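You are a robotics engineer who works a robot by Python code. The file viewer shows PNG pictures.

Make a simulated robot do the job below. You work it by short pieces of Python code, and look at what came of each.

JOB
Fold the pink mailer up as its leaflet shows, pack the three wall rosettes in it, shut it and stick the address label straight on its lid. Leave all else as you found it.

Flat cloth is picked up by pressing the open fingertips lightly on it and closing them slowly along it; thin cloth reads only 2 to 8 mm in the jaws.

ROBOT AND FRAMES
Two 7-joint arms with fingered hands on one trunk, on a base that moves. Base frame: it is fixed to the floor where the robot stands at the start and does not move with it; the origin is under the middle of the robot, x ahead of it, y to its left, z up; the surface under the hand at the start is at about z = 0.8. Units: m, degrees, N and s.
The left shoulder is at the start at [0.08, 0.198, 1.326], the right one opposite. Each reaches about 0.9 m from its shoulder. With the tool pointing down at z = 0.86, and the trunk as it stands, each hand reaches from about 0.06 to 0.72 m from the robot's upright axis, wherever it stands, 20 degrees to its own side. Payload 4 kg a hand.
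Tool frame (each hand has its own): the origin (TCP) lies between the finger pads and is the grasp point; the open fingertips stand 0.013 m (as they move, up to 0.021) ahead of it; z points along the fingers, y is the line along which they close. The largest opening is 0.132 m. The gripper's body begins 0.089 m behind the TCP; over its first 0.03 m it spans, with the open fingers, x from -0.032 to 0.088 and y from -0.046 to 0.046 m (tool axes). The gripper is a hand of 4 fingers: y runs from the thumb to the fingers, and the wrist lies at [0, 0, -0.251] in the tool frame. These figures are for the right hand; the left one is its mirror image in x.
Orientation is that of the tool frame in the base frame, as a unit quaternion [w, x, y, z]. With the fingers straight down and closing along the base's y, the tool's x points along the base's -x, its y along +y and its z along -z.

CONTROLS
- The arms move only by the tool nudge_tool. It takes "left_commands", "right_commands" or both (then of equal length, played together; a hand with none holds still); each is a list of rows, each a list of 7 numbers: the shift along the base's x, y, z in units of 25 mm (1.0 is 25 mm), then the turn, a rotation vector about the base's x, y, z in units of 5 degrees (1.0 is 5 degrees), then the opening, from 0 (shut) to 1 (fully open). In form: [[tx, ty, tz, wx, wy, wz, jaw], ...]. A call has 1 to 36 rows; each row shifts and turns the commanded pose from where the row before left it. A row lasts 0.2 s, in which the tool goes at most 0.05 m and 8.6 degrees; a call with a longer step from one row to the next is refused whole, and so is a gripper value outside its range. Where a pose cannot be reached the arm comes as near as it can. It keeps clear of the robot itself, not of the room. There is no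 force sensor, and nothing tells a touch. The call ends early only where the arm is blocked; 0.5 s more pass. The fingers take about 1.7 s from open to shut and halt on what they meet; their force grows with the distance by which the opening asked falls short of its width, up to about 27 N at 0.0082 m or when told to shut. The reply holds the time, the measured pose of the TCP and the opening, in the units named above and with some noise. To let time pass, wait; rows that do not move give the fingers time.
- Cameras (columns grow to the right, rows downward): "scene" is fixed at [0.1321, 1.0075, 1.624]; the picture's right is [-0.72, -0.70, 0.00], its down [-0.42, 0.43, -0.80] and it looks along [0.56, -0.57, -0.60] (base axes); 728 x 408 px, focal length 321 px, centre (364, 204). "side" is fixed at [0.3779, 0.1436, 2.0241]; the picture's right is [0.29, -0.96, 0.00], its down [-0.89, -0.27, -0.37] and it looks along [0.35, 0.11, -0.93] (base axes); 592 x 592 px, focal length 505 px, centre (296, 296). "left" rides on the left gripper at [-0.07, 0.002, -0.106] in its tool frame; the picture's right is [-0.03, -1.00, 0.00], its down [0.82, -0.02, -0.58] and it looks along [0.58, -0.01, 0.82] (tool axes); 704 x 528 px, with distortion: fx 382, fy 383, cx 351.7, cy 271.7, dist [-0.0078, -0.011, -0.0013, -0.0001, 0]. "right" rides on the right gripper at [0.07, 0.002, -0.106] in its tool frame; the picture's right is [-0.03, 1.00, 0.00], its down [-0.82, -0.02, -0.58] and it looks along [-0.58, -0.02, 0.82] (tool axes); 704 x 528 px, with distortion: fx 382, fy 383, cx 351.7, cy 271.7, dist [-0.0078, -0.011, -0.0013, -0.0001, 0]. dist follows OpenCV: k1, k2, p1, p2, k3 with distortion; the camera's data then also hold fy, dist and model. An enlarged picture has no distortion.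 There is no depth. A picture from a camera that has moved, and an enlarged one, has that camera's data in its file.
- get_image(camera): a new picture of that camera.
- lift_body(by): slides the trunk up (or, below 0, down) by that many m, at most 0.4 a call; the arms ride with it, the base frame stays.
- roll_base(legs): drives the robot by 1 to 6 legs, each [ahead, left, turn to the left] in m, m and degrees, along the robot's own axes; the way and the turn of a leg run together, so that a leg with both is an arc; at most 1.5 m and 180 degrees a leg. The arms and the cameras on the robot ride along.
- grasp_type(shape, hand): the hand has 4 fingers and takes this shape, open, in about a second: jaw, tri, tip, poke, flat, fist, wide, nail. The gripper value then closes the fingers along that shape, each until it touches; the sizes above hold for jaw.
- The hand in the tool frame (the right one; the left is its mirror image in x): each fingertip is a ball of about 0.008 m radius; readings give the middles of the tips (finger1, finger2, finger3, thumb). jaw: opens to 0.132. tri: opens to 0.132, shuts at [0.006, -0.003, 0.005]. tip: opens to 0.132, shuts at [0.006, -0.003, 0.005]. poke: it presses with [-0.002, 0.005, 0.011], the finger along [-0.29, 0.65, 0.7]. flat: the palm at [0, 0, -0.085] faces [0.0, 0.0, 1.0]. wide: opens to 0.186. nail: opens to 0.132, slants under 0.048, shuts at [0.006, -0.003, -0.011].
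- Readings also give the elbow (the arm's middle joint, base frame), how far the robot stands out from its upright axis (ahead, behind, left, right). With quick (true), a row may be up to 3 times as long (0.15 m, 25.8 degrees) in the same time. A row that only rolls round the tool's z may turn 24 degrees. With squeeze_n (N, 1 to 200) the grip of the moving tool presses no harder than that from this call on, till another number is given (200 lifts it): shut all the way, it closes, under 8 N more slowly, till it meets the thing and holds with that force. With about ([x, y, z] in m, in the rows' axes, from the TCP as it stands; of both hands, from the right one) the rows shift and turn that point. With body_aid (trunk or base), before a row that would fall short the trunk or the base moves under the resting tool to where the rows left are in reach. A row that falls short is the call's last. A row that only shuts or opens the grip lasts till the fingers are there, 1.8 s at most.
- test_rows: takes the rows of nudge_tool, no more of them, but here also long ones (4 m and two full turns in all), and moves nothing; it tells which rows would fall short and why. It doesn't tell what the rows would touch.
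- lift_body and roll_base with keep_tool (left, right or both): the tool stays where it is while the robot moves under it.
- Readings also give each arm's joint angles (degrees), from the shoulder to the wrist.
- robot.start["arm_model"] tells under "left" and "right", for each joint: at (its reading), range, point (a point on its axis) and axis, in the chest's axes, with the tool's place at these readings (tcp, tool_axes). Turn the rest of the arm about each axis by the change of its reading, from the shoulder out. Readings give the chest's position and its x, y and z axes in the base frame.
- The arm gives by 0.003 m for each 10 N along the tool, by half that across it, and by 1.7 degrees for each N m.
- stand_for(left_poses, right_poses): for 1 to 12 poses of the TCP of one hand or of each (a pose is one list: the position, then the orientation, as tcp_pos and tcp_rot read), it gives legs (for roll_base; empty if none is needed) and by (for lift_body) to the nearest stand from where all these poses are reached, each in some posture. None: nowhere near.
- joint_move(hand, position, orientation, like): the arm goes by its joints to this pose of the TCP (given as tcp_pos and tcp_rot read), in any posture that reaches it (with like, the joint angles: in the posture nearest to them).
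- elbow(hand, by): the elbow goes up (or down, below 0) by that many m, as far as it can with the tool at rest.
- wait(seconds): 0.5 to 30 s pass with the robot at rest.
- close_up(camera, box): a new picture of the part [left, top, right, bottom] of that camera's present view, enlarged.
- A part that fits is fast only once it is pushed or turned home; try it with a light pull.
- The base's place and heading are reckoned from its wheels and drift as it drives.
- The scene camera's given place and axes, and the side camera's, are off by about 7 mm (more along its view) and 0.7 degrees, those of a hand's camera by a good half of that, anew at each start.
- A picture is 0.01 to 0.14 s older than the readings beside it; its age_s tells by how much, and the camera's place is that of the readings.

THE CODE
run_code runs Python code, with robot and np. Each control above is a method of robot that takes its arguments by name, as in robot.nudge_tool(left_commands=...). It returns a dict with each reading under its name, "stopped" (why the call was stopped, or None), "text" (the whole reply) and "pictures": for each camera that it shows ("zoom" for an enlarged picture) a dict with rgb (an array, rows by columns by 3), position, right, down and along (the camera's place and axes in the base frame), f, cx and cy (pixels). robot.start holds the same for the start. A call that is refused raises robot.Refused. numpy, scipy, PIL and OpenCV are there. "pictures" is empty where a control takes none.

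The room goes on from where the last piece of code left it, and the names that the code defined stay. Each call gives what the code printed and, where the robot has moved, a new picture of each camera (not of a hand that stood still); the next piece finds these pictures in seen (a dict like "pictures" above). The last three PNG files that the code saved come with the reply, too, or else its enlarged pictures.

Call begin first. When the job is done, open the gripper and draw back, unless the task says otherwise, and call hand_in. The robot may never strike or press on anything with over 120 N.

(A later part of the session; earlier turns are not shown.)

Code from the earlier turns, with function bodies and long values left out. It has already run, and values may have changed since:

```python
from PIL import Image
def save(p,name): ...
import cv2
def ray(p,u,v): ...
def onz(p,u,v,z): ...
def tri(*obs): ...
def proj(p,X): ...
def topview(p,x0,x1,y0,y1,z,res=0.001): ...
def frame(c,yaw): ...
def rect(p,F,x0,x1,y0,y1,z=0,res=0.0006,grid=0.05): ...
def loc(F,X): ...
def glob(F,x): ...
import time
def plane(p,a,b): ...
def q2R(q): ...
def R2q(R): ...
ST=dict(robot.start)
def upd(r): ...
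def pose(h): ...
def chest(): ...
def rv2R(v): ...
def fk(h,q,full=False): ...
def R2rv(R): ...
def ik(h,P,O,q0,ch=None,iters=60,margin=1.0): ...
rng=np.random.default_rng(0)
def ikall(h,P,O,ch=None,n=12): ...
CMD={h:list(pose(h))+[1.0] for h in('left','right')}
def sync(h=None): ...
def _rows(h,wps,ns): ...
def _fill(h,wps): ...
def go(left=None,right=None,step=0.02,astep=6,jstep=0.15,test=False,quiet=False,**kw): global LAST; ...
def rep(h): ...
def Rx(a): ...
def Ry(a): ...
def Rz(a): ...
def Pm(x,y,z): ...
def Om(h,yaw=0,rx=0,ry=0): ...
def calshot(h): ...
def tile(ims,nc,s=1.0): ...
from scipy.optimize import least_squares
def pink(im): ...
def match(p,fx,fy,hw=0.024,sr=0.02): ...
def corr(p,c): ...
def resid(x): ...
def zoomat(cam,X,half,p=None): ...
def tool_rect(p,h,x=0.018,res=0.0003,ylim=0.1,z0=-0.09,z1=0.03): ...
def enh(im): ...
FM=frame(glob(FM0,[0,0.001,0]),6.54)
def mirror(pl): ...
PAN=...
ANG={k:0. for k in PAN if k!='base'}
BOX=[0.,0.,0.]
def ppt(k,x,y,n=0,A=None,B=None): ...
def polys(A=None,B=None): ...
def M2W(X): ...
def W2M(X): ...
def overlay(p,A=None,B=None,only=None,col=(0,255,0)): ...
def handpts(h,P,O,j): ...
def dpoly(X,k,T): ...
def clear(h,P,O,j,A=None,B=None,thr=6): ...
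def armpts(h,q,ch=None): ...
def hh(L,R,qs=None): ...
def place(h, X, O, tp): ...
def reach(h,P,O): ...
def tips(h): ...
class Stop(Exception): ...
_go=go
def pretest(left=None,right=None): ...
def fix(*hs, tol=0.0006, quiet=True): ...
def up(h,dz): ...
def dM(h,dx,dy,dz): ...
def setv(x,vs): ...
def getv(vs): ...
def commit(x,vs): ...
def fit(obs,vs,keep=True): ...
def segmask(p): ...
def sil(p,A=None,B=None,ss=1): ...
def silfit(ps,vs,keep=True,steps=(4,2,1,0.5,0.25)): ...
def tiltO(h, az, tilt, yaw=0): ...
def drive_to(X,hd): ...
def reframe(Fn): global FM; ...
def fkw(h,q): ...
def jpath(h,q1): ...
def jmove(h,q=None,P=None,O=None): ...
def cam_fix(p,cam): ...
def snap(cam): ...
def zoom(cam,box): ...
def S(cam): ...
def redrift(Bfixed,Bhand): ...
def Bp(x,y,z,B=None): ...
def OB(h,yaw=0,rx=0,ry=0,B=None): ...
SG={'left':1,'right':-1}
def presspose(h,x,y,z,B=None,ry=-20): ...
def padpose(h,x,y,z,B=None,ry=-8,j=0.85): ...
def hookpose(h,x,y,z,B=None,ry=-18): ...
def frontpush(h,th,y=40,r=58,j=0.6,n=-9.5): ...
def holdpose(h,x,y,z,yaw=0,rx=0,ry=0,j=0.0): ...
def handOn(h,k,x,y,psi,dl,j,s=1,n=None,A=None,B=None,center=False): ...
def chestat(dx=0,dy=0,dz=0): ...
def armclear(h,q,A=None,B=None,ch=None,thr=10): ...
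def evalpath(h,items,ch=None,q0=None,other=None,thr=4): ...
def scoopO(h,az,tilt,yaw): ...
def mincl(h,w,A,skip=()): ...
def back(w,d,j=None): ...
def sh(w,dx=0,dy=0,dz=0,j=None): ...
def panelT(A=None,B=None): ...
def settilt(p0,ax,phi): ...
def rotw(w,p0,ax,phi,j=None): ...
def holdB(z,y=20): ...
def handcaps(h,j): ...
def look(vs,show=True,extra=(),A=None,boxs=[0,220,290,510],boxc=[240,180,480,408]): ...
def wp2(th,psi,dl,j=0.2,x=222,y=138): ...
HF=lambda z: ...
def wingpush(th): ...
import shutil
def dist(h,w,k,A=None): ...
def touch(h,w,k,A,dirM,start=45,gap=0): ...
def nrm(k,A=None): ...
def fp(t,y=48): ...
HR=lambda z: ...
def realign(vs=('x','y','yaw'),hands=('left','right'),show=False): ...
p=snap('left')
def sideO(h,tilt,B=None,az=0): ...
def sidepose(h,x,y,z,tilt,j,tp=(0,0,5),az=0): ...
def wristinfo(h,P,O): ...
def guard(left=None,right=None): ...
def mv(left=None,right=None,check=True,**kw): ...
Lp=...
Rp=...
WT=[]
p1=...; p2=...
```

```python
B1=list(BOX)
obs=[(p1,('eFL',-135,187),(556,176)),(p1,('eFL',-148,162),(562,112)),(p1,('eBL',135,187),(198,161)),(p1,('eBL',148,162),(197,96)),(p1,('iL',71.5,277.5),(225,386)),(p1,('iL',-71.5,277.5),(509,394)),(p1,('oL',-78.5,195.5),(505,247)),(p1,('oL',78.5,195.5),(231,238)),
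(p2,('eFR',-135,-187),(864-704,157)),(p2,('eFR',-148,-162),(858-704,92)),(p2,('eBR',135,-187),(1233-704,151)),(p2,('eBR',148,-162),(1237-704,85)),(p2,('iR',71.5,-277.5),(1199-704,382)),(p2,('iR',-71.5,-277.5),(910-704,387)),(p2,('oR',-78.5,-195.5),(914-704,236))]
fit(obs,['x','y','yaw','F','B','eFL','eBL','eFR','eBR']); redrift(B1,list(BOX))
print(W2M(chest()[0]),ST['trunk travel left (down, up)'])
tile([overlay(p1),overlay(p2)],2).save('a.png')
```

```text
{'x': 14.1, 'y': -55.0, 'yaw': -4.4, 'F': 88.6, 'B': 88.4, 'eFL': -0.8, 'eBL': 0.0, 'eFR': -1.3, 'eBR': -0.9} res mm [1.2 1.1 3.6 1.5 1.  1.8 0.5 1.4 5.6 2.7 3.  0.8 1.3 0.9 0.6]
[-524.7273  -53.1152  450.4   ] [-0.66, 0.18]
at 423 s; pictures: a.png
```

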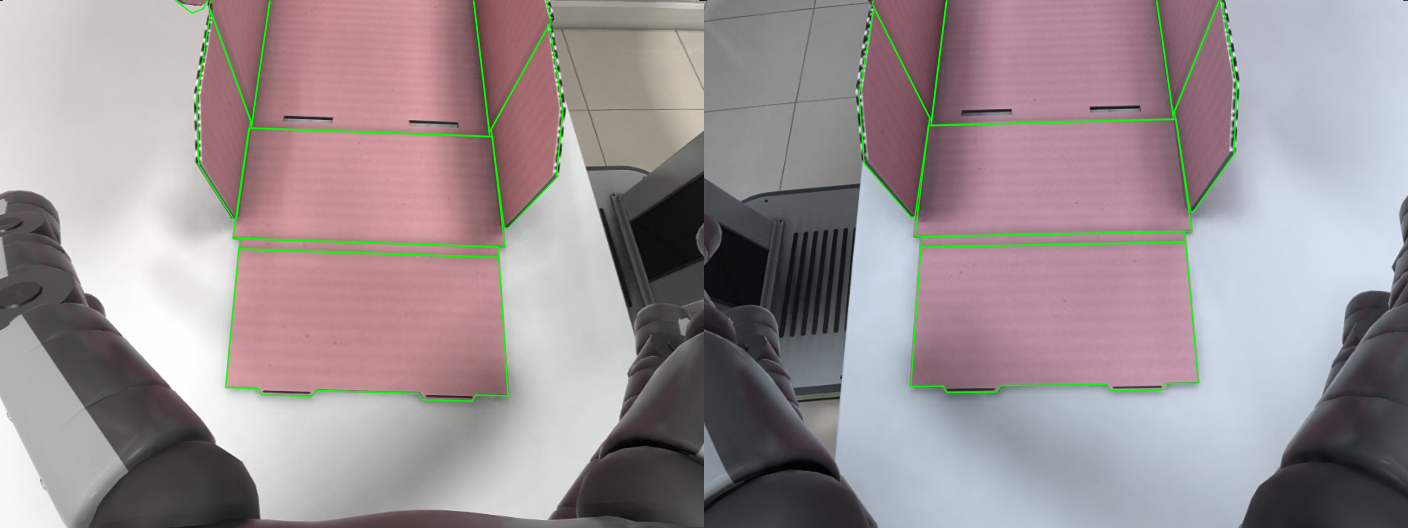

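```python
for k in('eFL','eBL','eFR','eBR'): ANG[k]=0
JT=np.array([0,0.3,0.6,1.0,1.27,1.42])
def _hc(h,j):
    f=lambda v:np.interp(j,JT,v)
    tip=(8+66*j,f([5,5,5,5,-6.6,-12.7]));dip=(f([19,39,54,68,78,85]),f([-14,-15,-18,-18.5,-25,-29]));pip=(f([35,49,55,56,60,64]),f([-41,-45,-49,-49,-52,-55]));mcp=(30,-89)
    caps=[]
    for sx in(1,-1):
        for sy in(1,-1):
            pt=lambda a:np.array([18*sx,a[0]*sy,a[1]],float); n='%s%s'%('+' if sx>0 else '-','+' if sy>0 else '-')
            caps+=[('tip'+n,pt(tip),pt(dip),8.2),('mid'+n,pt(dip),pt(pip),9.5),('prox'+n,pt(pip),pt(mcp),11)]
    for sx in(1,-1):
        for sy in (1,0,-1): caps.append(('palm',np.array([17.*sx,31.*sy,-104]),np.array([14.*sx,25.*sy,-135]),15))
    m=1 if h=='right' else -1
    caps+=[('cam',np.array([74.*m,0,-112]),np.array([74.*m,0,-113]),17),('camarm',np.array([74.*m,0,-115]),np.array([30.*m,0,-135]),7),('wrist',np.array([0,0,-165.]),np.array([0,0,-255.]),38)]
    return caps
def towide(w): return (w[0],w[1],float(np.clip(w[2]*66/93,0,1)))
def earA(e): return {k:e for k in('eFL','eBL','eFR','eBR')}
def earpose(h,e,r=60,z=41,tilt=45,extra=0):
    c,s_=np.cos(np.radians(e)),np.sin(np.radians(e)); k='eF'+h[0].upper(); k2='eB'+h[0].upper()
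    for dn in np.arange(0,20,0.5):
        n=9.5+dn+extra; sp=77.8-r*s_+n*c; y=114.7+r*c+n*s_; j=(sp-8)/66
        w=sidepose(h,0,y,z,tilt,j,tp=(-18*SG[h],0,np.interp(j,JT,[5,5,5,5,-6.6,-12.7])))
        if min(dist(h,w,k,earA(e))[0],dist(h,w,k2,earA(e))[0])>extra-0.5: break
    return w
for h in SG: evalpath(h,[((e,round(earpose(h,e)[2],2)),earpose(h,e),earA(e)) for e in(0,15,30,50,70,90,110,128)],thr=5)
print(hh(earpose('left',128),earpose('right',128)), earpose('left',0,extra=7)[2])
```

```text
(0, np.float64(1.5)) [17, 16, 54, 15, 87, -126, 24] ok {'eFL': ('mid--', -6.7), 'eBL': ('mid-+', -6.9)}  
(15, np.float64(0.98)) [19, 17, 55, 13, 88, -129, 26] ok {'eFL': ('mid--', -0.2), 'eBL': ('mid-+', -0.4), 'sL': ('tip+-', 4.7), 'iL': ('tip+-', 4.8)}  
(30, np.float64(0.73)) [18, 16, 56, 13, 88, -128, 26] ok {'eFL': ('tip--', -0.1), 'eBL': ('tip-+', -0.3), 'oL': ('tip+-', 4.8), 'sL': ('tip+-', 4.7)}  
(50, np.float64(0.45)) [17, 15, 57, 14, 88, -128, 26] ok {'eFL': ('tip--', -0.1), 'eBL': ('tip-+', -0.2), 'oL': ('tip+-', 4.7)}  
(70, np.float64(0.25)) [16, 12, 59, 15, 87, -127, 27] ok {'eFL': ('tip--', -0.1), 'eBL': ('tip-+', -0.1), 'oL': ('tip+-', 4.7)}  
(90, np.float64(0.15)) [13, 10, 60, 16, 87, -125, 28] ok {'eFL': ('tip--', -0.0), 'eBL': ('tip-+', -0.0), 'oL': ('tip+-', 4.7)}  
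(110, np.float64(0.15)) [11, 8, 62, 18, 86, -123, 29] ok {'eFL': ('tip--', 0.1), 'eBL': ('tip-+', 0.1), 'oL': ('tip+-', 4.7)}  
(128, np.float64(0.25)) [9, 6, 63, 19, 86, -121, 30] ok {'base': ('tip+-', 4.7), 'eFL': ('tip--', 0.1), 'eBL': ('tip-+', 0.2)}  
(0, np.float64(1.5)) [20, -3, 73, 16, 85, -121, 27] ok {'eFR': ('mid+-', -6.7), 'eBR': ('mid++', -6.9)}  
(15, np.float64(0.98)) [22, -3, 75, 15, 86, -124, 28] ok {'eFR': ('mid+-', -0.2), 'eBR': ('mid++', -0.4), 'sR': ('tip--', 4.7), 'iR': ('tip--', 4.8)}  
(30, np.float64(0.73)) [21, -3, 75, 15, 86, -123, 28] ok {'eFR': ('tip+-', -0.1), 'eBR': ('tip++', -0.3), 'oR': ('tip--', 4.8), 'sR': ('tip--', 4.7)}  
(50, np.float64(0.45)) [20, -4, 75, 15, 86, -122, 29] ok {'eFR': ('tip+-', -0.1), 'eBR': ('tip++', -0.2), 'oR': ('tip--', 4.7)}  
(70, np.float64(0.25)) [18, -6, 76, 16, 85, -120, 29] ok {'eFR': ('tip+-', -0.1), 'eBR': ('tip++', -0.1), 'oR': ('tip--', 4.7)}  
(90, np.float64(0.15)) [16, -7, 77, 18, 84, -118, 30] ok {'eFR': ('tip+-', -0.0), 'eBR': ('tip++', -0.0), 'oR': ('tip--', 4.7)}  
(110, np.float64(0.15)) [13, -8, 77, 19, 83, -116, 31] ok {'eFR': ('tip+-', 0.1), 'eBR': ('tip++', 0.1), 'oR': ('tip--', 4.7)}  
(128, np.float64(0.25)) [11, -9, 78, 19, 82, -114, 32] ok {'base': ('tip--', 4.7), 'eFR': ('tip+-', 0.1), 'eBR': ('tip++', 0.2)}  
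(154.1, 'tip-+', 'tip++') 1.603030303030303
at 423 s; pictures: none, as the robot has not moved
```

```python
def ear0(h,y,z=41): return sidepose(h,0,y,z,45,1.41,tp=(-18*SG[h],0,-12.7))
print([clear('left',*ear0('left',y),thr=8) for y in(205,190,181,176)])
mv(**{h:[towide(ear0(h,215,75))] for h in SG},step=0.015,jstep=0.1); fix('left','right')
mv(**{h:[towide(ear0(h,200)),towide(ear0(h,179))] for h in SG},step=0.008)
p1,p2=snap('left'),snap('right'); tile([p1['rgb'],p2['rgb']],2).save('b.png')
mv(**{h:[towide(earpose(h,e)) for e in(10,15,20,25,30,35,40)] for h in SG},step=0.004,jstep=0.03)
```

```text
[{'table': ('tip+-', 7.1)}, {'eFL': ('mid--', 4.9), 'eBL': ('mid-+', 4.8), 'table': ('tip+-', 7.1)}, {'eFL': ('mid--', -2.6), 'eBL': ('mid-+', -2.7), 'table': ('tip+-', 7.1)}, {'eFL': ('mid--', -6.4), 'eBL': ('mid-+', -6.6), 'table': ('tip+-', 7.1)}]
left M: [ 29.6 161.2  52.9] err [-1.5 -1.8 -0.4] aerr [0.  0.1 0.2] w 0.1016 q [  21   18   58    9   90 -133   27]
right M: [  -4.5 -273.2   52.6] err [-1.6 -0.1 -0.7] aerr [-0.2  0.1 -0.1] w 0.1003 q [  25   -1   78   11   89 -129   30]
left M: [ 28.  127.9  19.4] err [-0.2  0.7  0.1] aerr [ 0.1 -0.1 -0. ] w 0.1858 q [  18   16   54   14   86 -126   23]
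right M: [   1.8 -237.9   18.6] err [ 1.9 -0.6 -0.7] aerr [-0.1  0.1  0.3] w 0.1861 q [  21   -2   73   13   84 -120   25]
left M: [ 27.  127.2  32.2] err [-1.3 -0.3  0.4] aerr [ 0.1 -0.1 -0. ] w 0.0754 q [  18   15   57   13   87 -127   25]
right M: [   0.3 -238.2   29.9] err [ 0.5 -0.6 -1.9] aerr [-0.2  0.   0.3] w 0.0747 q [  21   -3   76   12   85 -121   26]
at 441 s; pictures: scene, right, left, side, b.png
```

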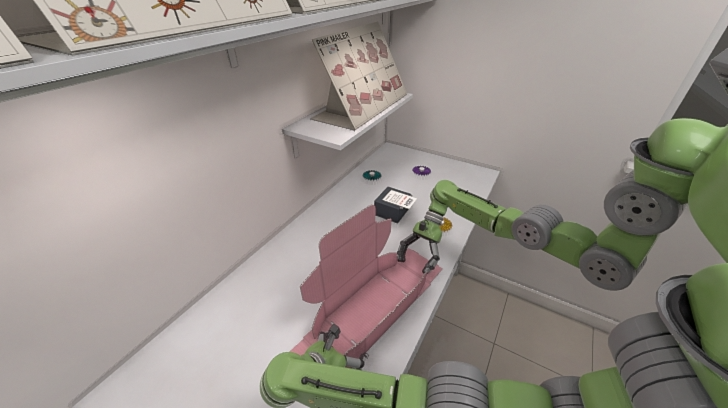

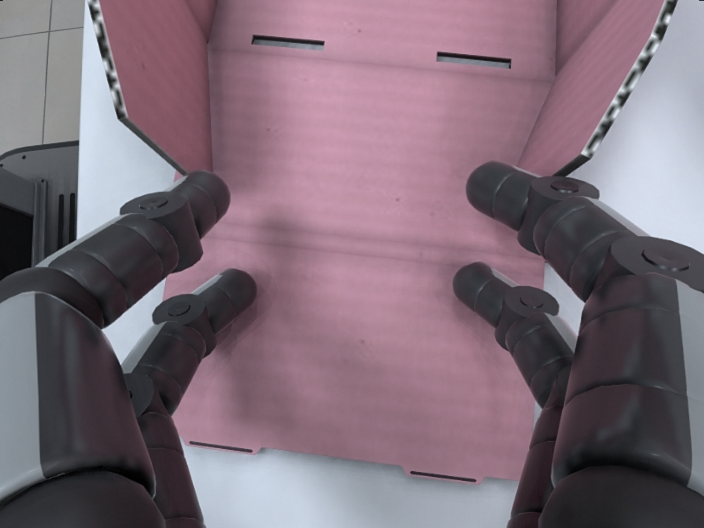

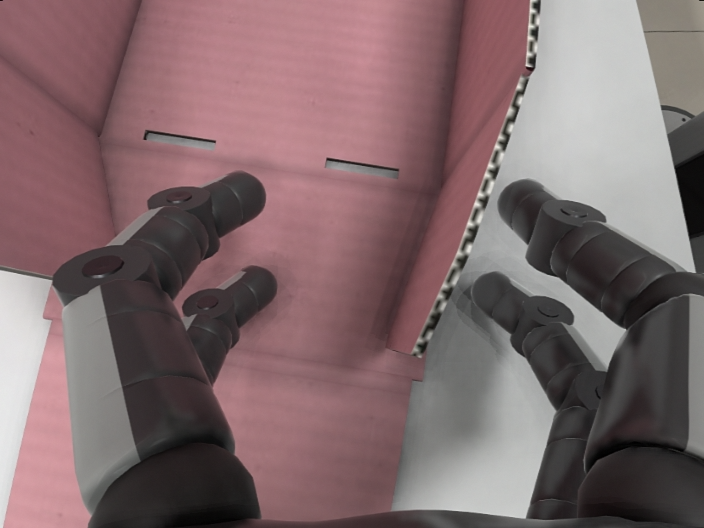

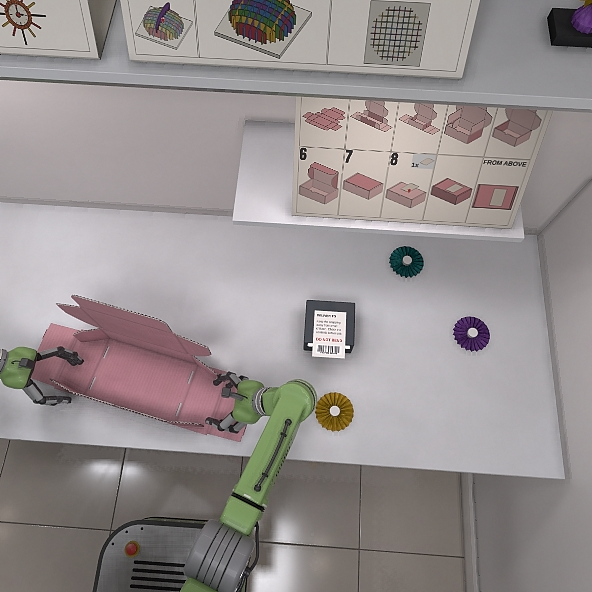

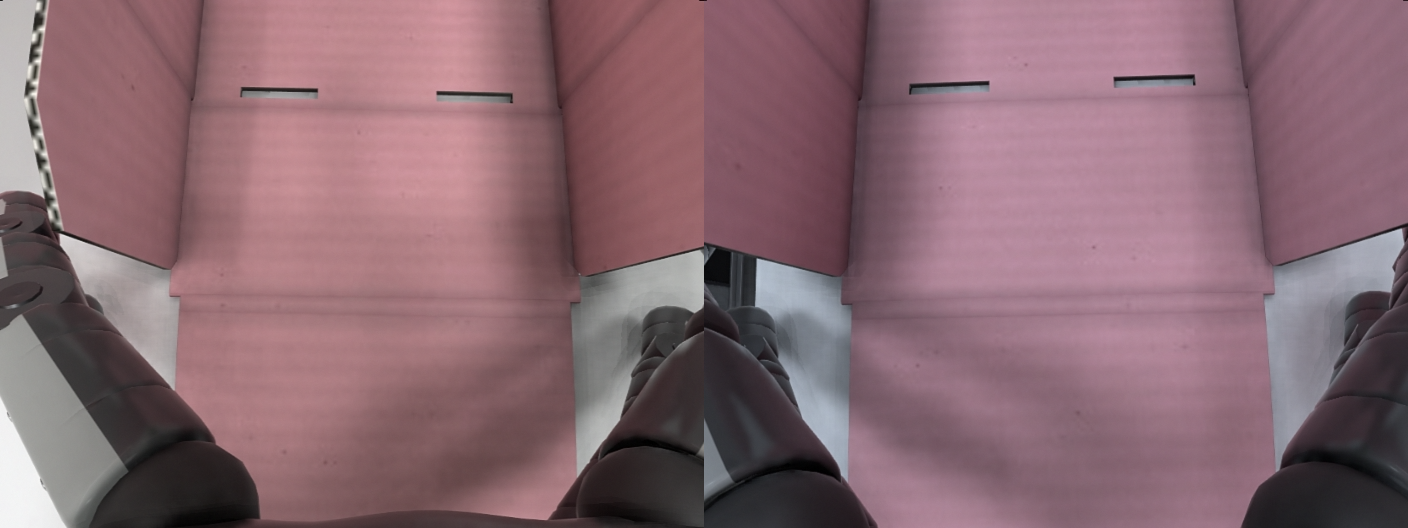

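```python
BOX[:]=[30,-20,-12]
look(['x','y','yaw','B','eFL','eFR','eBL','eBR'],True)
print(clear('left',*pose('left'),0.57,thr=12),clear('right',*pose('right'),0.57,thr=12))
print([clear('left',*sh((*pose('left'),0.57),*d),thr=8) for d in((5,0,30),(8,10,60),(10,30,90))])
```

```text
{'x': 45.0, 'y': -34.5, 'yaw': -12.6, 'B': 87.4, 'eFL': -2.0, 'eFR': -1.8, 'eBL': -9.0, 'eBR': 25.2} 5714
{'eFL': ('tip--', 7.7), 'oL': ('tip++', 5.3), 'table': ('tip+-', 7.6)} {'eBR': ('tip++', -2.4), 'oR': ('tip-+', 10.3), 'sR': ('tip-+', 5.8), 'iR': ('tip-+', 2.9), 'table': ('tip-+', 5.5)}
[{'eFL': ('tip--', 2.0)}, {'eFL': ('tip+-', 5.0)}, {}]
at 441 s; pictures: a.png
```

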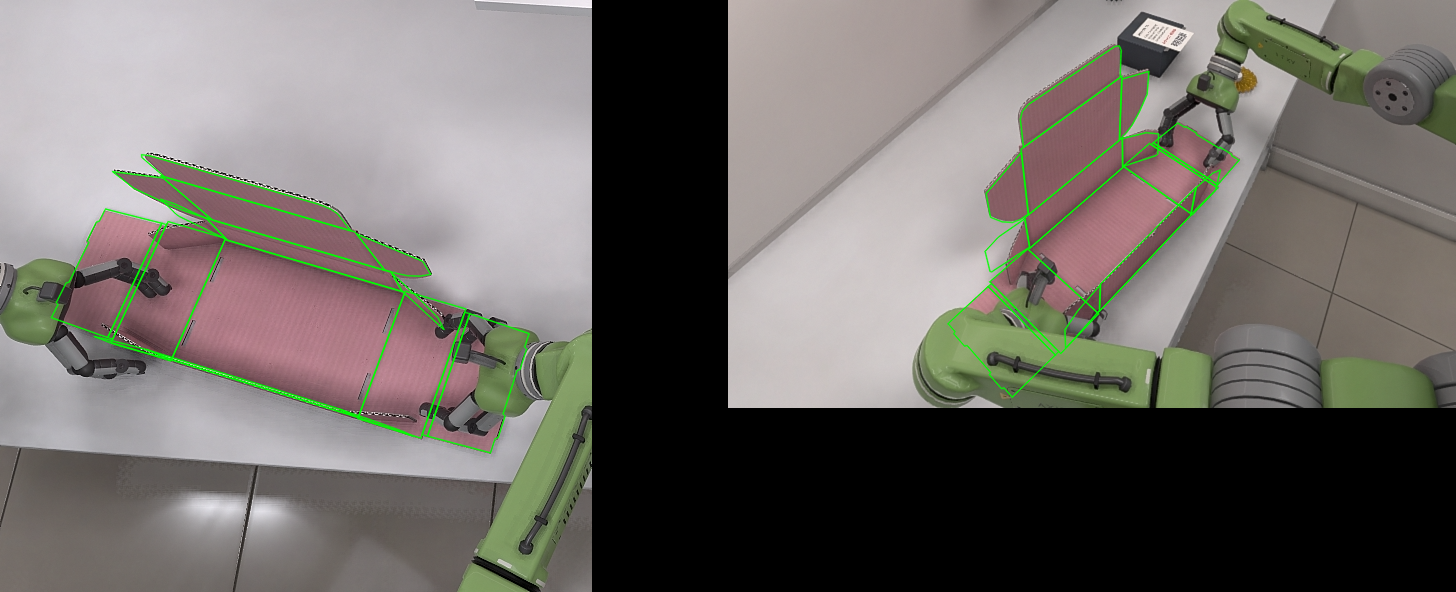

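```python
ANG.update(eFL=15,eBL=25,eFR=15,eBR=22,B=88.4)
print([clear('left',*back((*pose('left'),0.57),d),thr=8) for d in(0,20,40,60)])
mv(**{h:[back(tuple(CMD[h]),70)] for h in SG},step=0.01)
for h in SG: upd(robot.grasp_type(shape='jaw',hand=h)); CMD[h][2]=1.0
mv(**{h:[sidepose(h,0,235,85,45,1.0)] for h in SG},step=0.015); fix('left','right')
p1,p2=snap('left'),snap('right'); silfit([p1,p2,zoom('side',[0,220,290,510])],['x','y','yaw','eFL','eBL','eFR','eBR','F','B'])
tile([overlay(p1),overlay(p2)],2).save('a.png')
```

```text
[{'oL': ('tip++', 5.3), 'table': ('tip+-', 7.6)}, {}, {}, {}]
left M: [ 32.3 177.9  81.1] err [ 0.2  1.1 -0.2] aerr [ 0.1 -0.1 -0. ] w 0.0764 q [  23   21   61    5   92 -136   29]
right M: [  -3.2 -287.3   81.4] err [ 0.8 -0.4  0.1] aerr [-0.2  0.   0.1] w 0.077 q [  27    1   82    6   91 -132   32]
left hand would fall short: row 1 (row 1: the arm is stretched; short by 0.007 m and 1.0 degrees; the last pose is in reach with the trunk moved by -0.05 m; with body_aid the robot looks for a place from which the rows are in reach)
left fingertips at the last pose, as now bent (base frame): [[0.584, 0.792, 0.898], [0.585, 0.818, 0.872], [0.437, 0.818, 0.872], [0.436, 0.792, 0.897]]
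right fingertips at the last pose, as now bent (base frame): [[0.585, 0.346, 0.898], [0.585, 0.321, 0.872], [0.437, 0.32, 0.872], [0.437, 0.346, 0.897]]
Traceback (most recent call last):
  File "code68", line 6, in <module>
    mv(**{h:[sidepose(h,0,235,85,45,1.0)] for h in SG},step=0.015); fix('left','right')
    ~~^^^^^^^^^^^^^^^^^^^^^^^^^^^^^^^^^^^^^^^^^^^^^^^^^^^^^^^^^^^^
  File "code63", line 20, in mv
    if not ok: print(t); raise Stop('unreachable')
                         ^^^^^^^^^^^^^^^^^^^^^^^^^
Stop: unreachable
at 444 s; pictures: scene, right, left, side
```

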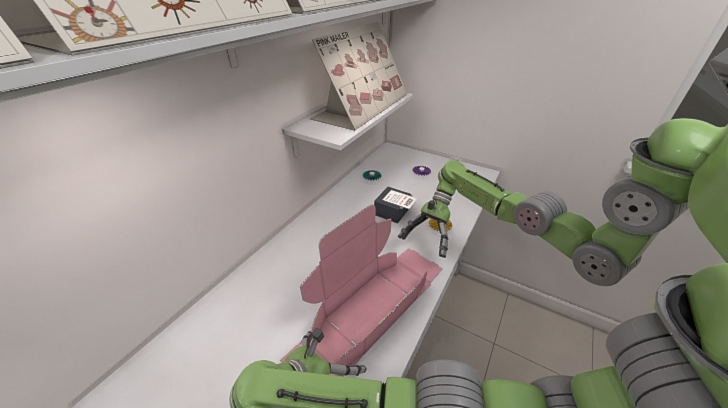

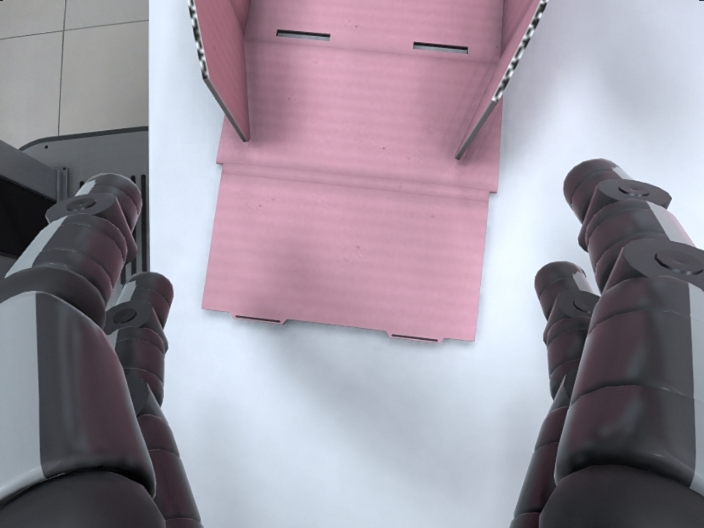

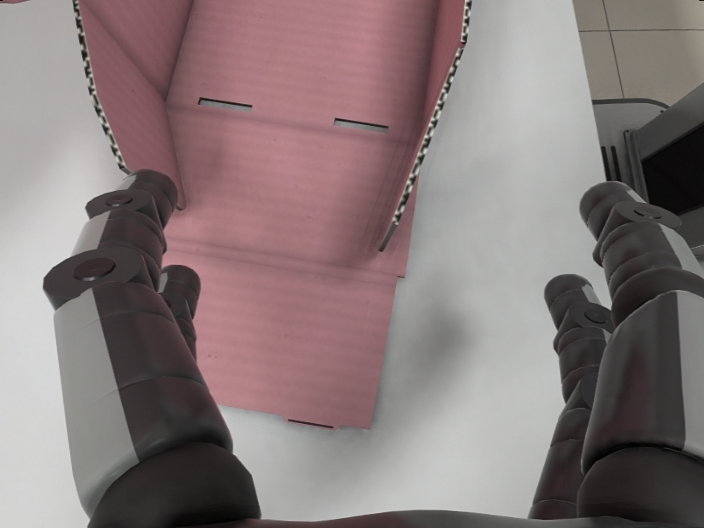

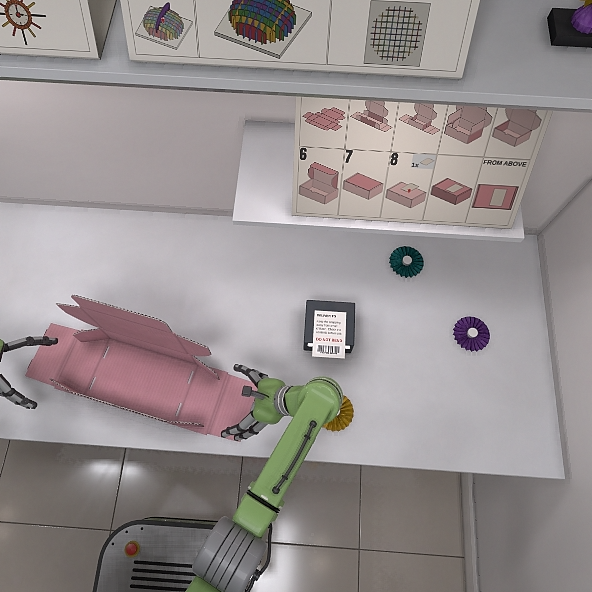

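```python
SLOTS=[[(sx*24.5,sy*109),(sx*56.5,sy*109),(sx*56.5,sy*114),(sx*24.5,sy*114)] for sx in(1,-1) for sy in(1,-1)]
SEG={}
for k,(par,hp,ax,pl) in PAN.items():
    pl=np.array(pl,float); L=[]
    hinges=[(PAN[c][1],PAN[c][2]) for c in PAN if c==k and par or PAN[c][0]==k]
    for a,b in zip(pl,np.roll(pl,-1,0)):
        ish=any((abs(ax_[0])>0 and abs(a[1]-hp_[1])<.01 and abs(b[1]-hp_[1])<.01) or (abs(ax_[1])>0 and abs(a[0]-hp_[0])<.01 and abs(b[0]-hp_[0])<.01) for hp_,ax_ in hinges)
        for n in((-1.3,) if ish else (-1.3,1.3)): L.append([[*a,n],[*b,n]])
    if k=='base':
        for s_ in SLOTS:
            for a,b in zip(s_,s_[1:]+s_[:1]): L.append([[*a,1.3],[*b,1.3]])
    SEG[k]=np.array(L,float)
def edgepix(p,n=500):
    f=cv2.GaussianBlur(np.asarray(p['rgb']).astype(np.float32),(0,0),0.7); s_=f.mean(-1)
    pk=(((f[...,0]-f[...,1])/(s_+20)>0.11)&(f[...,0]>60)).astype(np.uint8)
    K=lambda r:cv2.getStructuringElement(cv2.MORPH_ELLIPSE,(2*r+1,2*r+1))
    big=7 if p.get('dist') is not None else 3
    dark=cv2.morphologyEx(((f[...,0]<(88 if p.get('dist') is not None else 70))&(s_<75)).astype(np.uint8),cv2.MORPH_OPEN,K(big))
    green=(f[...,1]>f[...,2]+18)&(f[...,1]>f[...,0]+5)
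    rob=cv2.dilate((dark|green.astype(np.uint8)),K(big+4))
    pk=cv2.morphologyEx(pk,cv2.MORPH_OPEN,K(1))
    b=(pk-cv2.erode(pk,K(1),borderType=cv2.BORDER_REPLICATE)>0)|(cv2.dilate(pk,K(1))-pk>0); b&=rob==0
    v,u=np.nonzero(b); idx=rng.permutation(len(u))[:n]; uv=np.c_[u[idx],v[idx]].astype(float)
    Km=np.array([[p['f'],0,p['cx']],[0,p.get('fy',p['f']),p['cy']],[0,0,1.]])
    xy=cv2.undistortPoints(uv[:,None],Km,np.array(p['dist'],float) if p.get('dist') is not None else np.zeros(5))[:,0]
    return xy
def efit(ps,vs,keep=True,scales=(8,3,1.2),n=500,prior=0.02,quiet=False):
    E=[edgepix(p,n) for p in ps]; x=getv(vs); xi=x.copy()
    Cs=[(W2M(p['position']),FM[1].T@np.array([p['right'],p['down'],p['along']]).T) for p in ps]
    def rs(x):
        A,B=setv(x,vs); T=panelT(A,B); Sg=np.vstack([SEG[k]@T[k][0].T+T[k][1] for k in PAN]); out=[]
        for p,e,(o,Rc) in zip(ps,E,Cs):
            C=(Sg-o)@Rc; C=C[C[:,:,2].max(1)>12]; a,b=C[:,0].copy(),C[:,1].copy()
            for u_,v_ in((a,b),(b,a)):
                m=u_[:,2]<10; u_[m]+=(v_[m]-u_[m])*((10-u_[m,2])/(v_[m,2]-u_[m,2]))[:,None]
            a=a[:,:2]/a[:,2:];b=b[:,:2]/b[:,2:]; d=b-a; w=e[:,None]-a[None]
            t=np.clip((w*d).sum(-1)/((d*d).sum(-1)+1e-12),0,1); out.append(np.sqrt(((w-t[...,None]*d)**2).sum(-1).min(1))*p['f'])
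        return np.concatenate(out+[(x-xi)*prior])
    for sc_ in scales:
        so=least_squares(rs,x,loss='cauchy',f_scale=sc_,diff_step=None,max_nfev=25,x_scale=np.array([0.3 if k=='yaw' else 1 for k in vs])); x=so.x
    if not quiet: print(dict(zip(vs,x.round(1).tolist())),'median px',np.median(so.fun[:-len(vs)]).round(2))
    if keep: commit(x,vs)
t0=time.time()
p1,p2=snap('left'),snap('right'); zs=zoom('side',[0,220,290,510]); sz=zoom('scene',[240,180,480,408])
EARS=['eFL','eBL','eFR','eBR']; POSE=['x','y','yaw']
efit([zs,sz],POSE+EARS+['F','B','lid']); efit([p1,p2],POSE+EARS+['F','B']); print(time.time()-t0)
tile([overlay(p1),overlay(p2)],2).save('a.png')
```

```text
{'x': 43.8, 'y': -34.6, 'yaw': -12.6, 'eFL': 12.7, 'eBL': 22.0, 'eFR': 15.7, 'eBR': 17.5, 'F': 88.1, 'B': 87.7, 'lid': 1.4} median px 0.71
{'x': 45.5, 'y': -34.5, 'yaw': -12.7, 'eFL': 12.4, 'eBL': 25.0, 'eFR': 13.2, 'eBR': 18.0, 'F': 88.3, 'B': 87.5} median px 0.68
12.81357192993164
at 444 s; pictures: a.png
```

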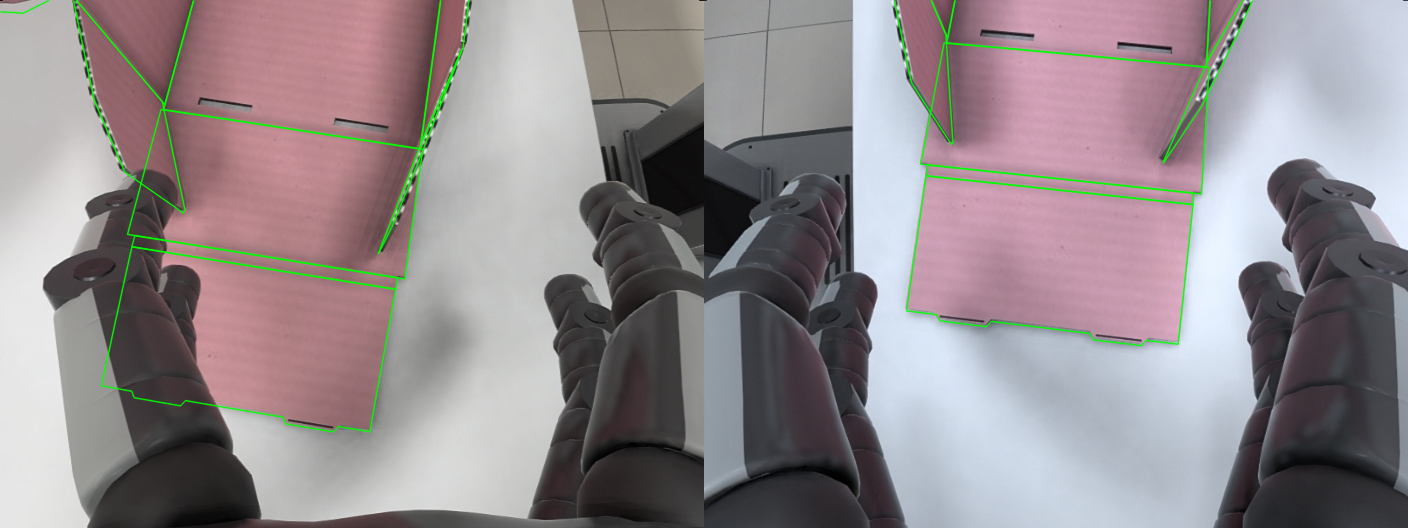

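```python
def wallgrip(h,j,z=46,y=40,B=None,dz=0):
    O=OB(h,-90*SG[h],0,0,B); return (place(h,Bp(-78.3,y*SG[h],z+dz,B),O,(0,0,5)),O,j)
cur=tuple(CMD['right'])
Rp=[(Pm(-20,-270,120),OB('right',-30,20,0),0.6),(Pm(-40,-180,125),OB('right',35,0,0),0.4),wallgrip('right',0.3,dz=65)]
print([clear('right',*w,thr=12) for w in Rp])
mv(right=Rp,left=[sh(tuple(CMD['left']),-20,25,30)],step=0.02); fix('right')
mv(right=[wallgrip('right',0.3)],step=0.01)
mv(right=[(None,None,0.0)],jstep=0.04); upd(robot.wait(seconds=0.5))
B0=np.array(BOX); B1=np.array([-10,-55,0.])
mv(right=[wallgrip('right',0.0,B=B0+(B1-B0)*t,dz=1.5) for t in np.linspace(0.1,1,10)]+[wallgrip('right',0.0,B=B1)],step=0.008)
BOX[:]=B1
def look(vs,show=True,extra=(),A=None,boxs=[0,220,290,510],boxc=[240,180,480,408],sil_=False,**kw):
    if A: ANG.update(A)
    zs=zoom('side',boxs); sz=zoom('scene',boxc); ex=[snap(e) if isinstance(e,str) else e for e in extra]; ps=[zs,sz]+ex
    if sil_: silfit(ps[:2],[v for v in vs if v in POSE])
    efit(ps,vs,**kw)
    if show: tile([overlay(p) for p in (ex+[zs,sz])[:2 if len(ex)!=2 else 4]],2).save('a.png')
    return ps
look(POSE+['F','B'],sil_=True);
```

```text
[{}, {}, {}]
left M: [ 13.4 203.8 110.4] err [ 1.4  2.  -0.9] aerr [-0.  -0.2 -0. ] w 0.1315 q [  26   17   64   12  105 -151   43]
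right M: [-37.7 -56.3 115. ] err [ 2. -0. -1.] aerr [-0.   0.3 -0.1] w 0.0383 q [ -25   -5   80   39   63 -151  -80]
right M: [-39.7 -57.5  50.5] err [-0.  -1.2 -0.5] aerr [ 0.1 -0.2  0.4] w 0.0383 q [ -25   -6   68   48   54 -140  -89]
right M: [-39.6 -57.3  50.7] err [-0.  -1.  -0.3] aerr [ 0.1 -0.2  0.4] w 0.011 q [ -25   -6   68   48   54 -140  -89]
right M: [-87.2 -95.1  53.2] err [ 1.1 -0.1  2.2] aerr [0.1 0.1 0.1] w 0.011 q [ -23  -22   75   58   57 -144 -100]
{'x': -10.2, 'y': -52.8, 'yaw': 0.6} 4106
{'x': -11.4, 'y': -52.2, 'yaw': 0.5, 'F': 88.1, 'B': 86.5} median px 0.53
at 461 s; pictures: scene, right, left, side, a.png
```

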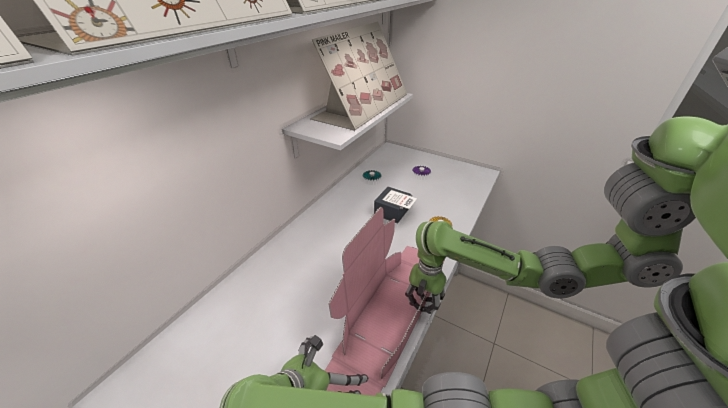

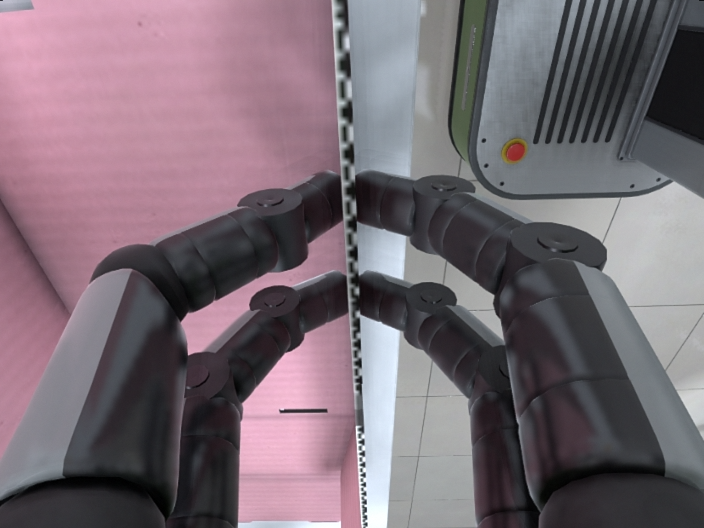

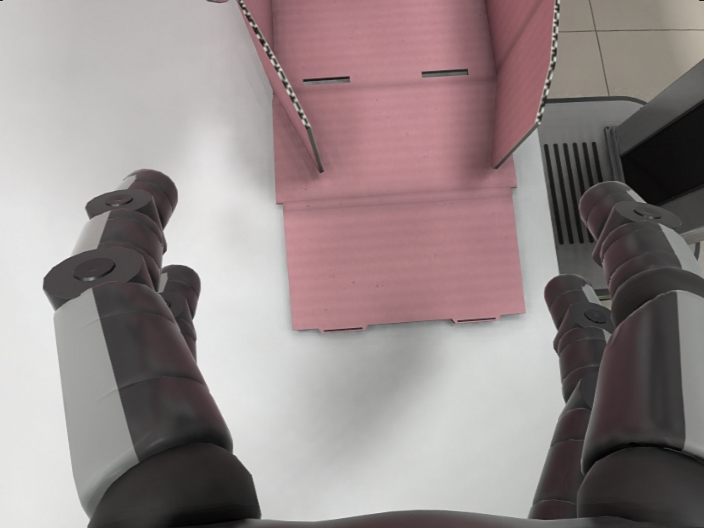

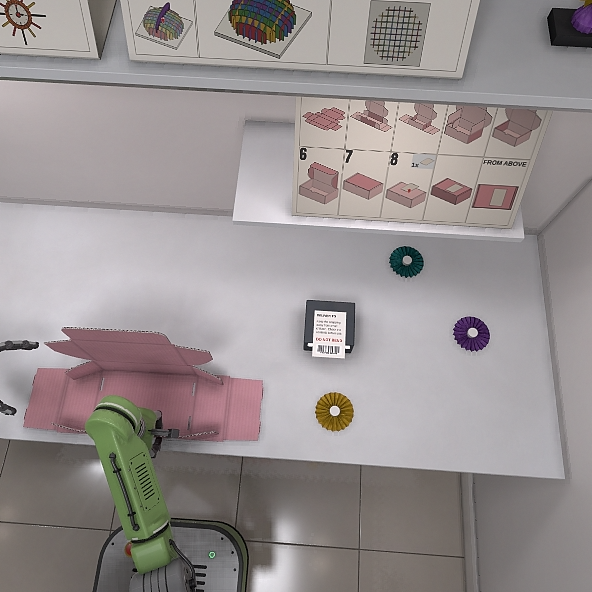

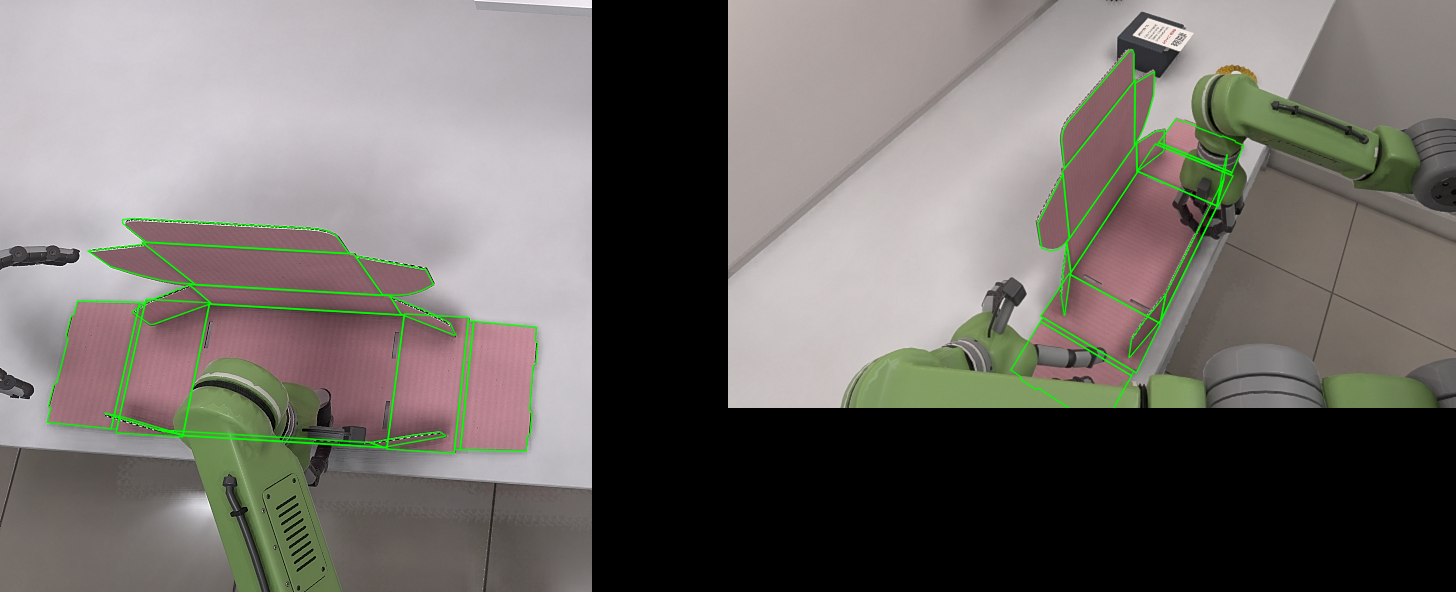

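```python
def earsA(h,e): return {'eF'+h[0].upper():e,'eB'+h[0].upper():e}
def earpose(h,e,r=52,z=41,tilt=45,x=0):
    c,s_=np.cos(np.radians(e)),np.sin(np.radians(e)); n=9.5; sp=77.8-r*s_+n*c; y=114.7+r*c+n*s_; j=min(1,(sp-8)/66)
    return sidepose(h,x,y,z,tilt,j,tp=(-18*SG[h],0,5))
e0=lambda y,z:sidepose('left',-4,y,z,45,1.0,tp=(-18,0,5))
print([clear('left',*e0(y,41),thr=8) for y in(200,185,168)],[clear('left',*earpose('left',e),earsA('left',e),thr=3) for e in(25,60,90,128)],hh(earpose('left',128),(*pose('right'),0)))
mv(left=[e0(215,65)],step=0.015); fix('left')
mv(left=[e0(200,41),e0(168,41)],step=0.008)
Image.fromarray(overlay(snap('left'))).save('b.png')
mv(left=[earpose('left',22,x=-3)]+[earpose('left',e) for e in range(30,61,5)],step=0.004,jstep=0.03)
```

```text
[{'iL': ('tip++', 4.7), 'table': ('tip+-', 7.3)}, {'eFL': ('tip--', 4.6), 'sL': ('tip++', 7.1), 'iL': ('tip++', 4.7), 'table': ('tip+-', 7.3)}, {'eFL': ('mid--', -3.5), 'eBL': ('mid-+', 3.6), 'oL': ('tip+-', 4.7), 'sL': ('tip++', 4.9), 'iL': ('tip++', 7.1), 'table': ('tip+-', 7.3)}] [{'eFL': ('tip--', -0.5), 'eBL': ('tip-+', -1.5)}, {'eFL': ('tip--', -0.2), 'eBL': ('tip-+', -0.8)}, {'eFL': ('tip--', 0.0), 'eBL': ('tip-+', 0.0)}, {'eFL': ('tip--', 0.3), 'eBL': ('tip-+', 1.0)}] (102.7, 'tip--', 'mid--')
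left M: [-17.5 182.4  55.9] err [-0.1  3.4  0.1] aerr [-0.   0.   0.3] w 0.1315 q [  26    1   66   25   97 -141   38]
left M: [-19.4 130.7  32.6] err [-2.4 -1.3  0.8] aerr [ 0.3 -0.3 -0.4] w 0.1315 q [  20   -4   66   30   91 -132   34]
left M: [-13.9 111.6  32.5] err [-1.1 -1.4  0.7] aerr [ 0.2 -0.1 -0.4] w 0.0607 q [  18   -4   65   30   90 -129   34]
at 519 s; pictures: scene, left, side, b.png
```

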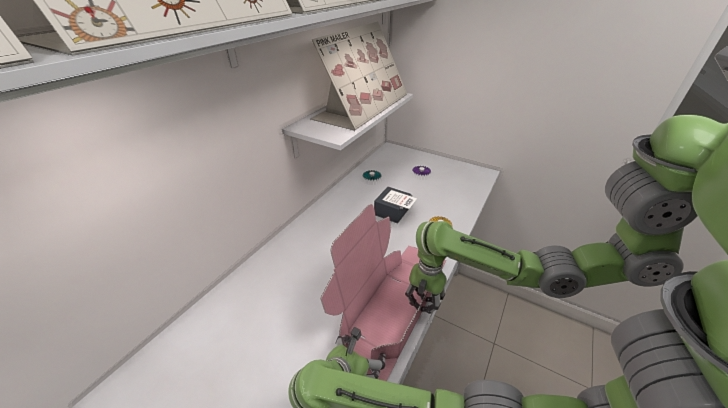

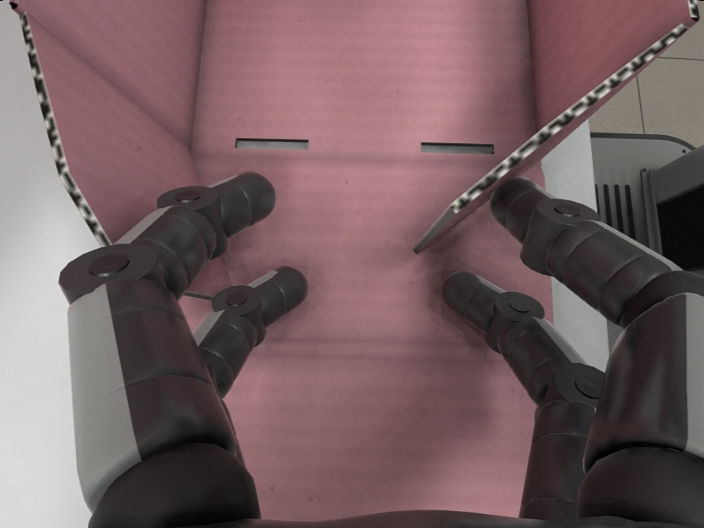

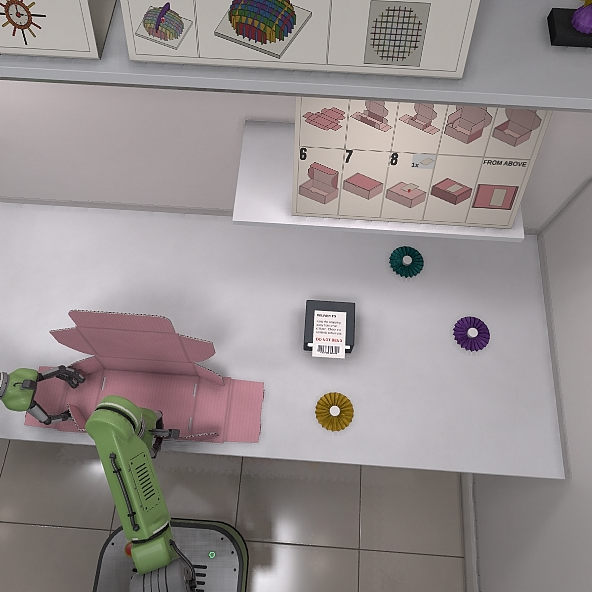

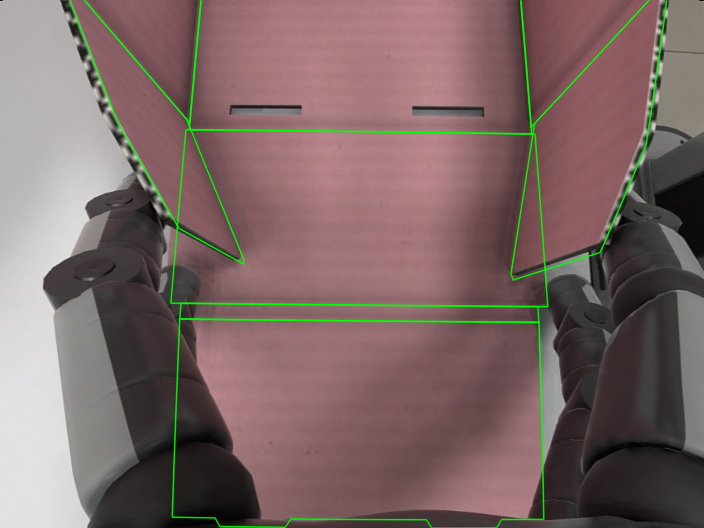

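```python
mv(left=[earpose('left',e) for e in (70,80,90,100,110,120,126)],step=0.005,jstep=0.1)
ANG.update(eFL=124,eBL=25); p=snap('left'); look(POSE+['eFL','eBL','B'],extra=[p]); shutil.copy('a.png','b.png')
mv(left=[earpose('left',e) for e in (110,90)]+[back(earpose('left',88),45)],step=0.008,jstep=0.1)
look(POSE+['eFL','eBL','B','lid'],extra=['left'],A=dict(eFL=88));
```

```text
left M: [-13.5  54.2  31.8] err [-1.2 -1.7 -0. ] aerr [ 0.2 -0.1 -0.4] w 0.0451 q [  11   -8   67   34   87 -123   36]
{'x': -12.0, 'y': -54.7, 'yaw': 0.4, 'eFL': 222.9, 'eBL': 31.1, 'B': 78.8} median px 0.9
left M: [-14.1 117.3  63.8] err [-1.  -2.1  0.2] aerr [ 0.2 -0.2 -0.3] w 0.0352 q [  19   -6   72   27   93 -133   37]
{'x': -11.2, 'y': -55.8, 'yaw': 0.5, 'eFL': 86.1, 'eBL': 31.5, 'B': 79.4, 'lid': 0.7} median px 0.71
at 525 s; pictures: scene, left, side, b.png, a.png
```

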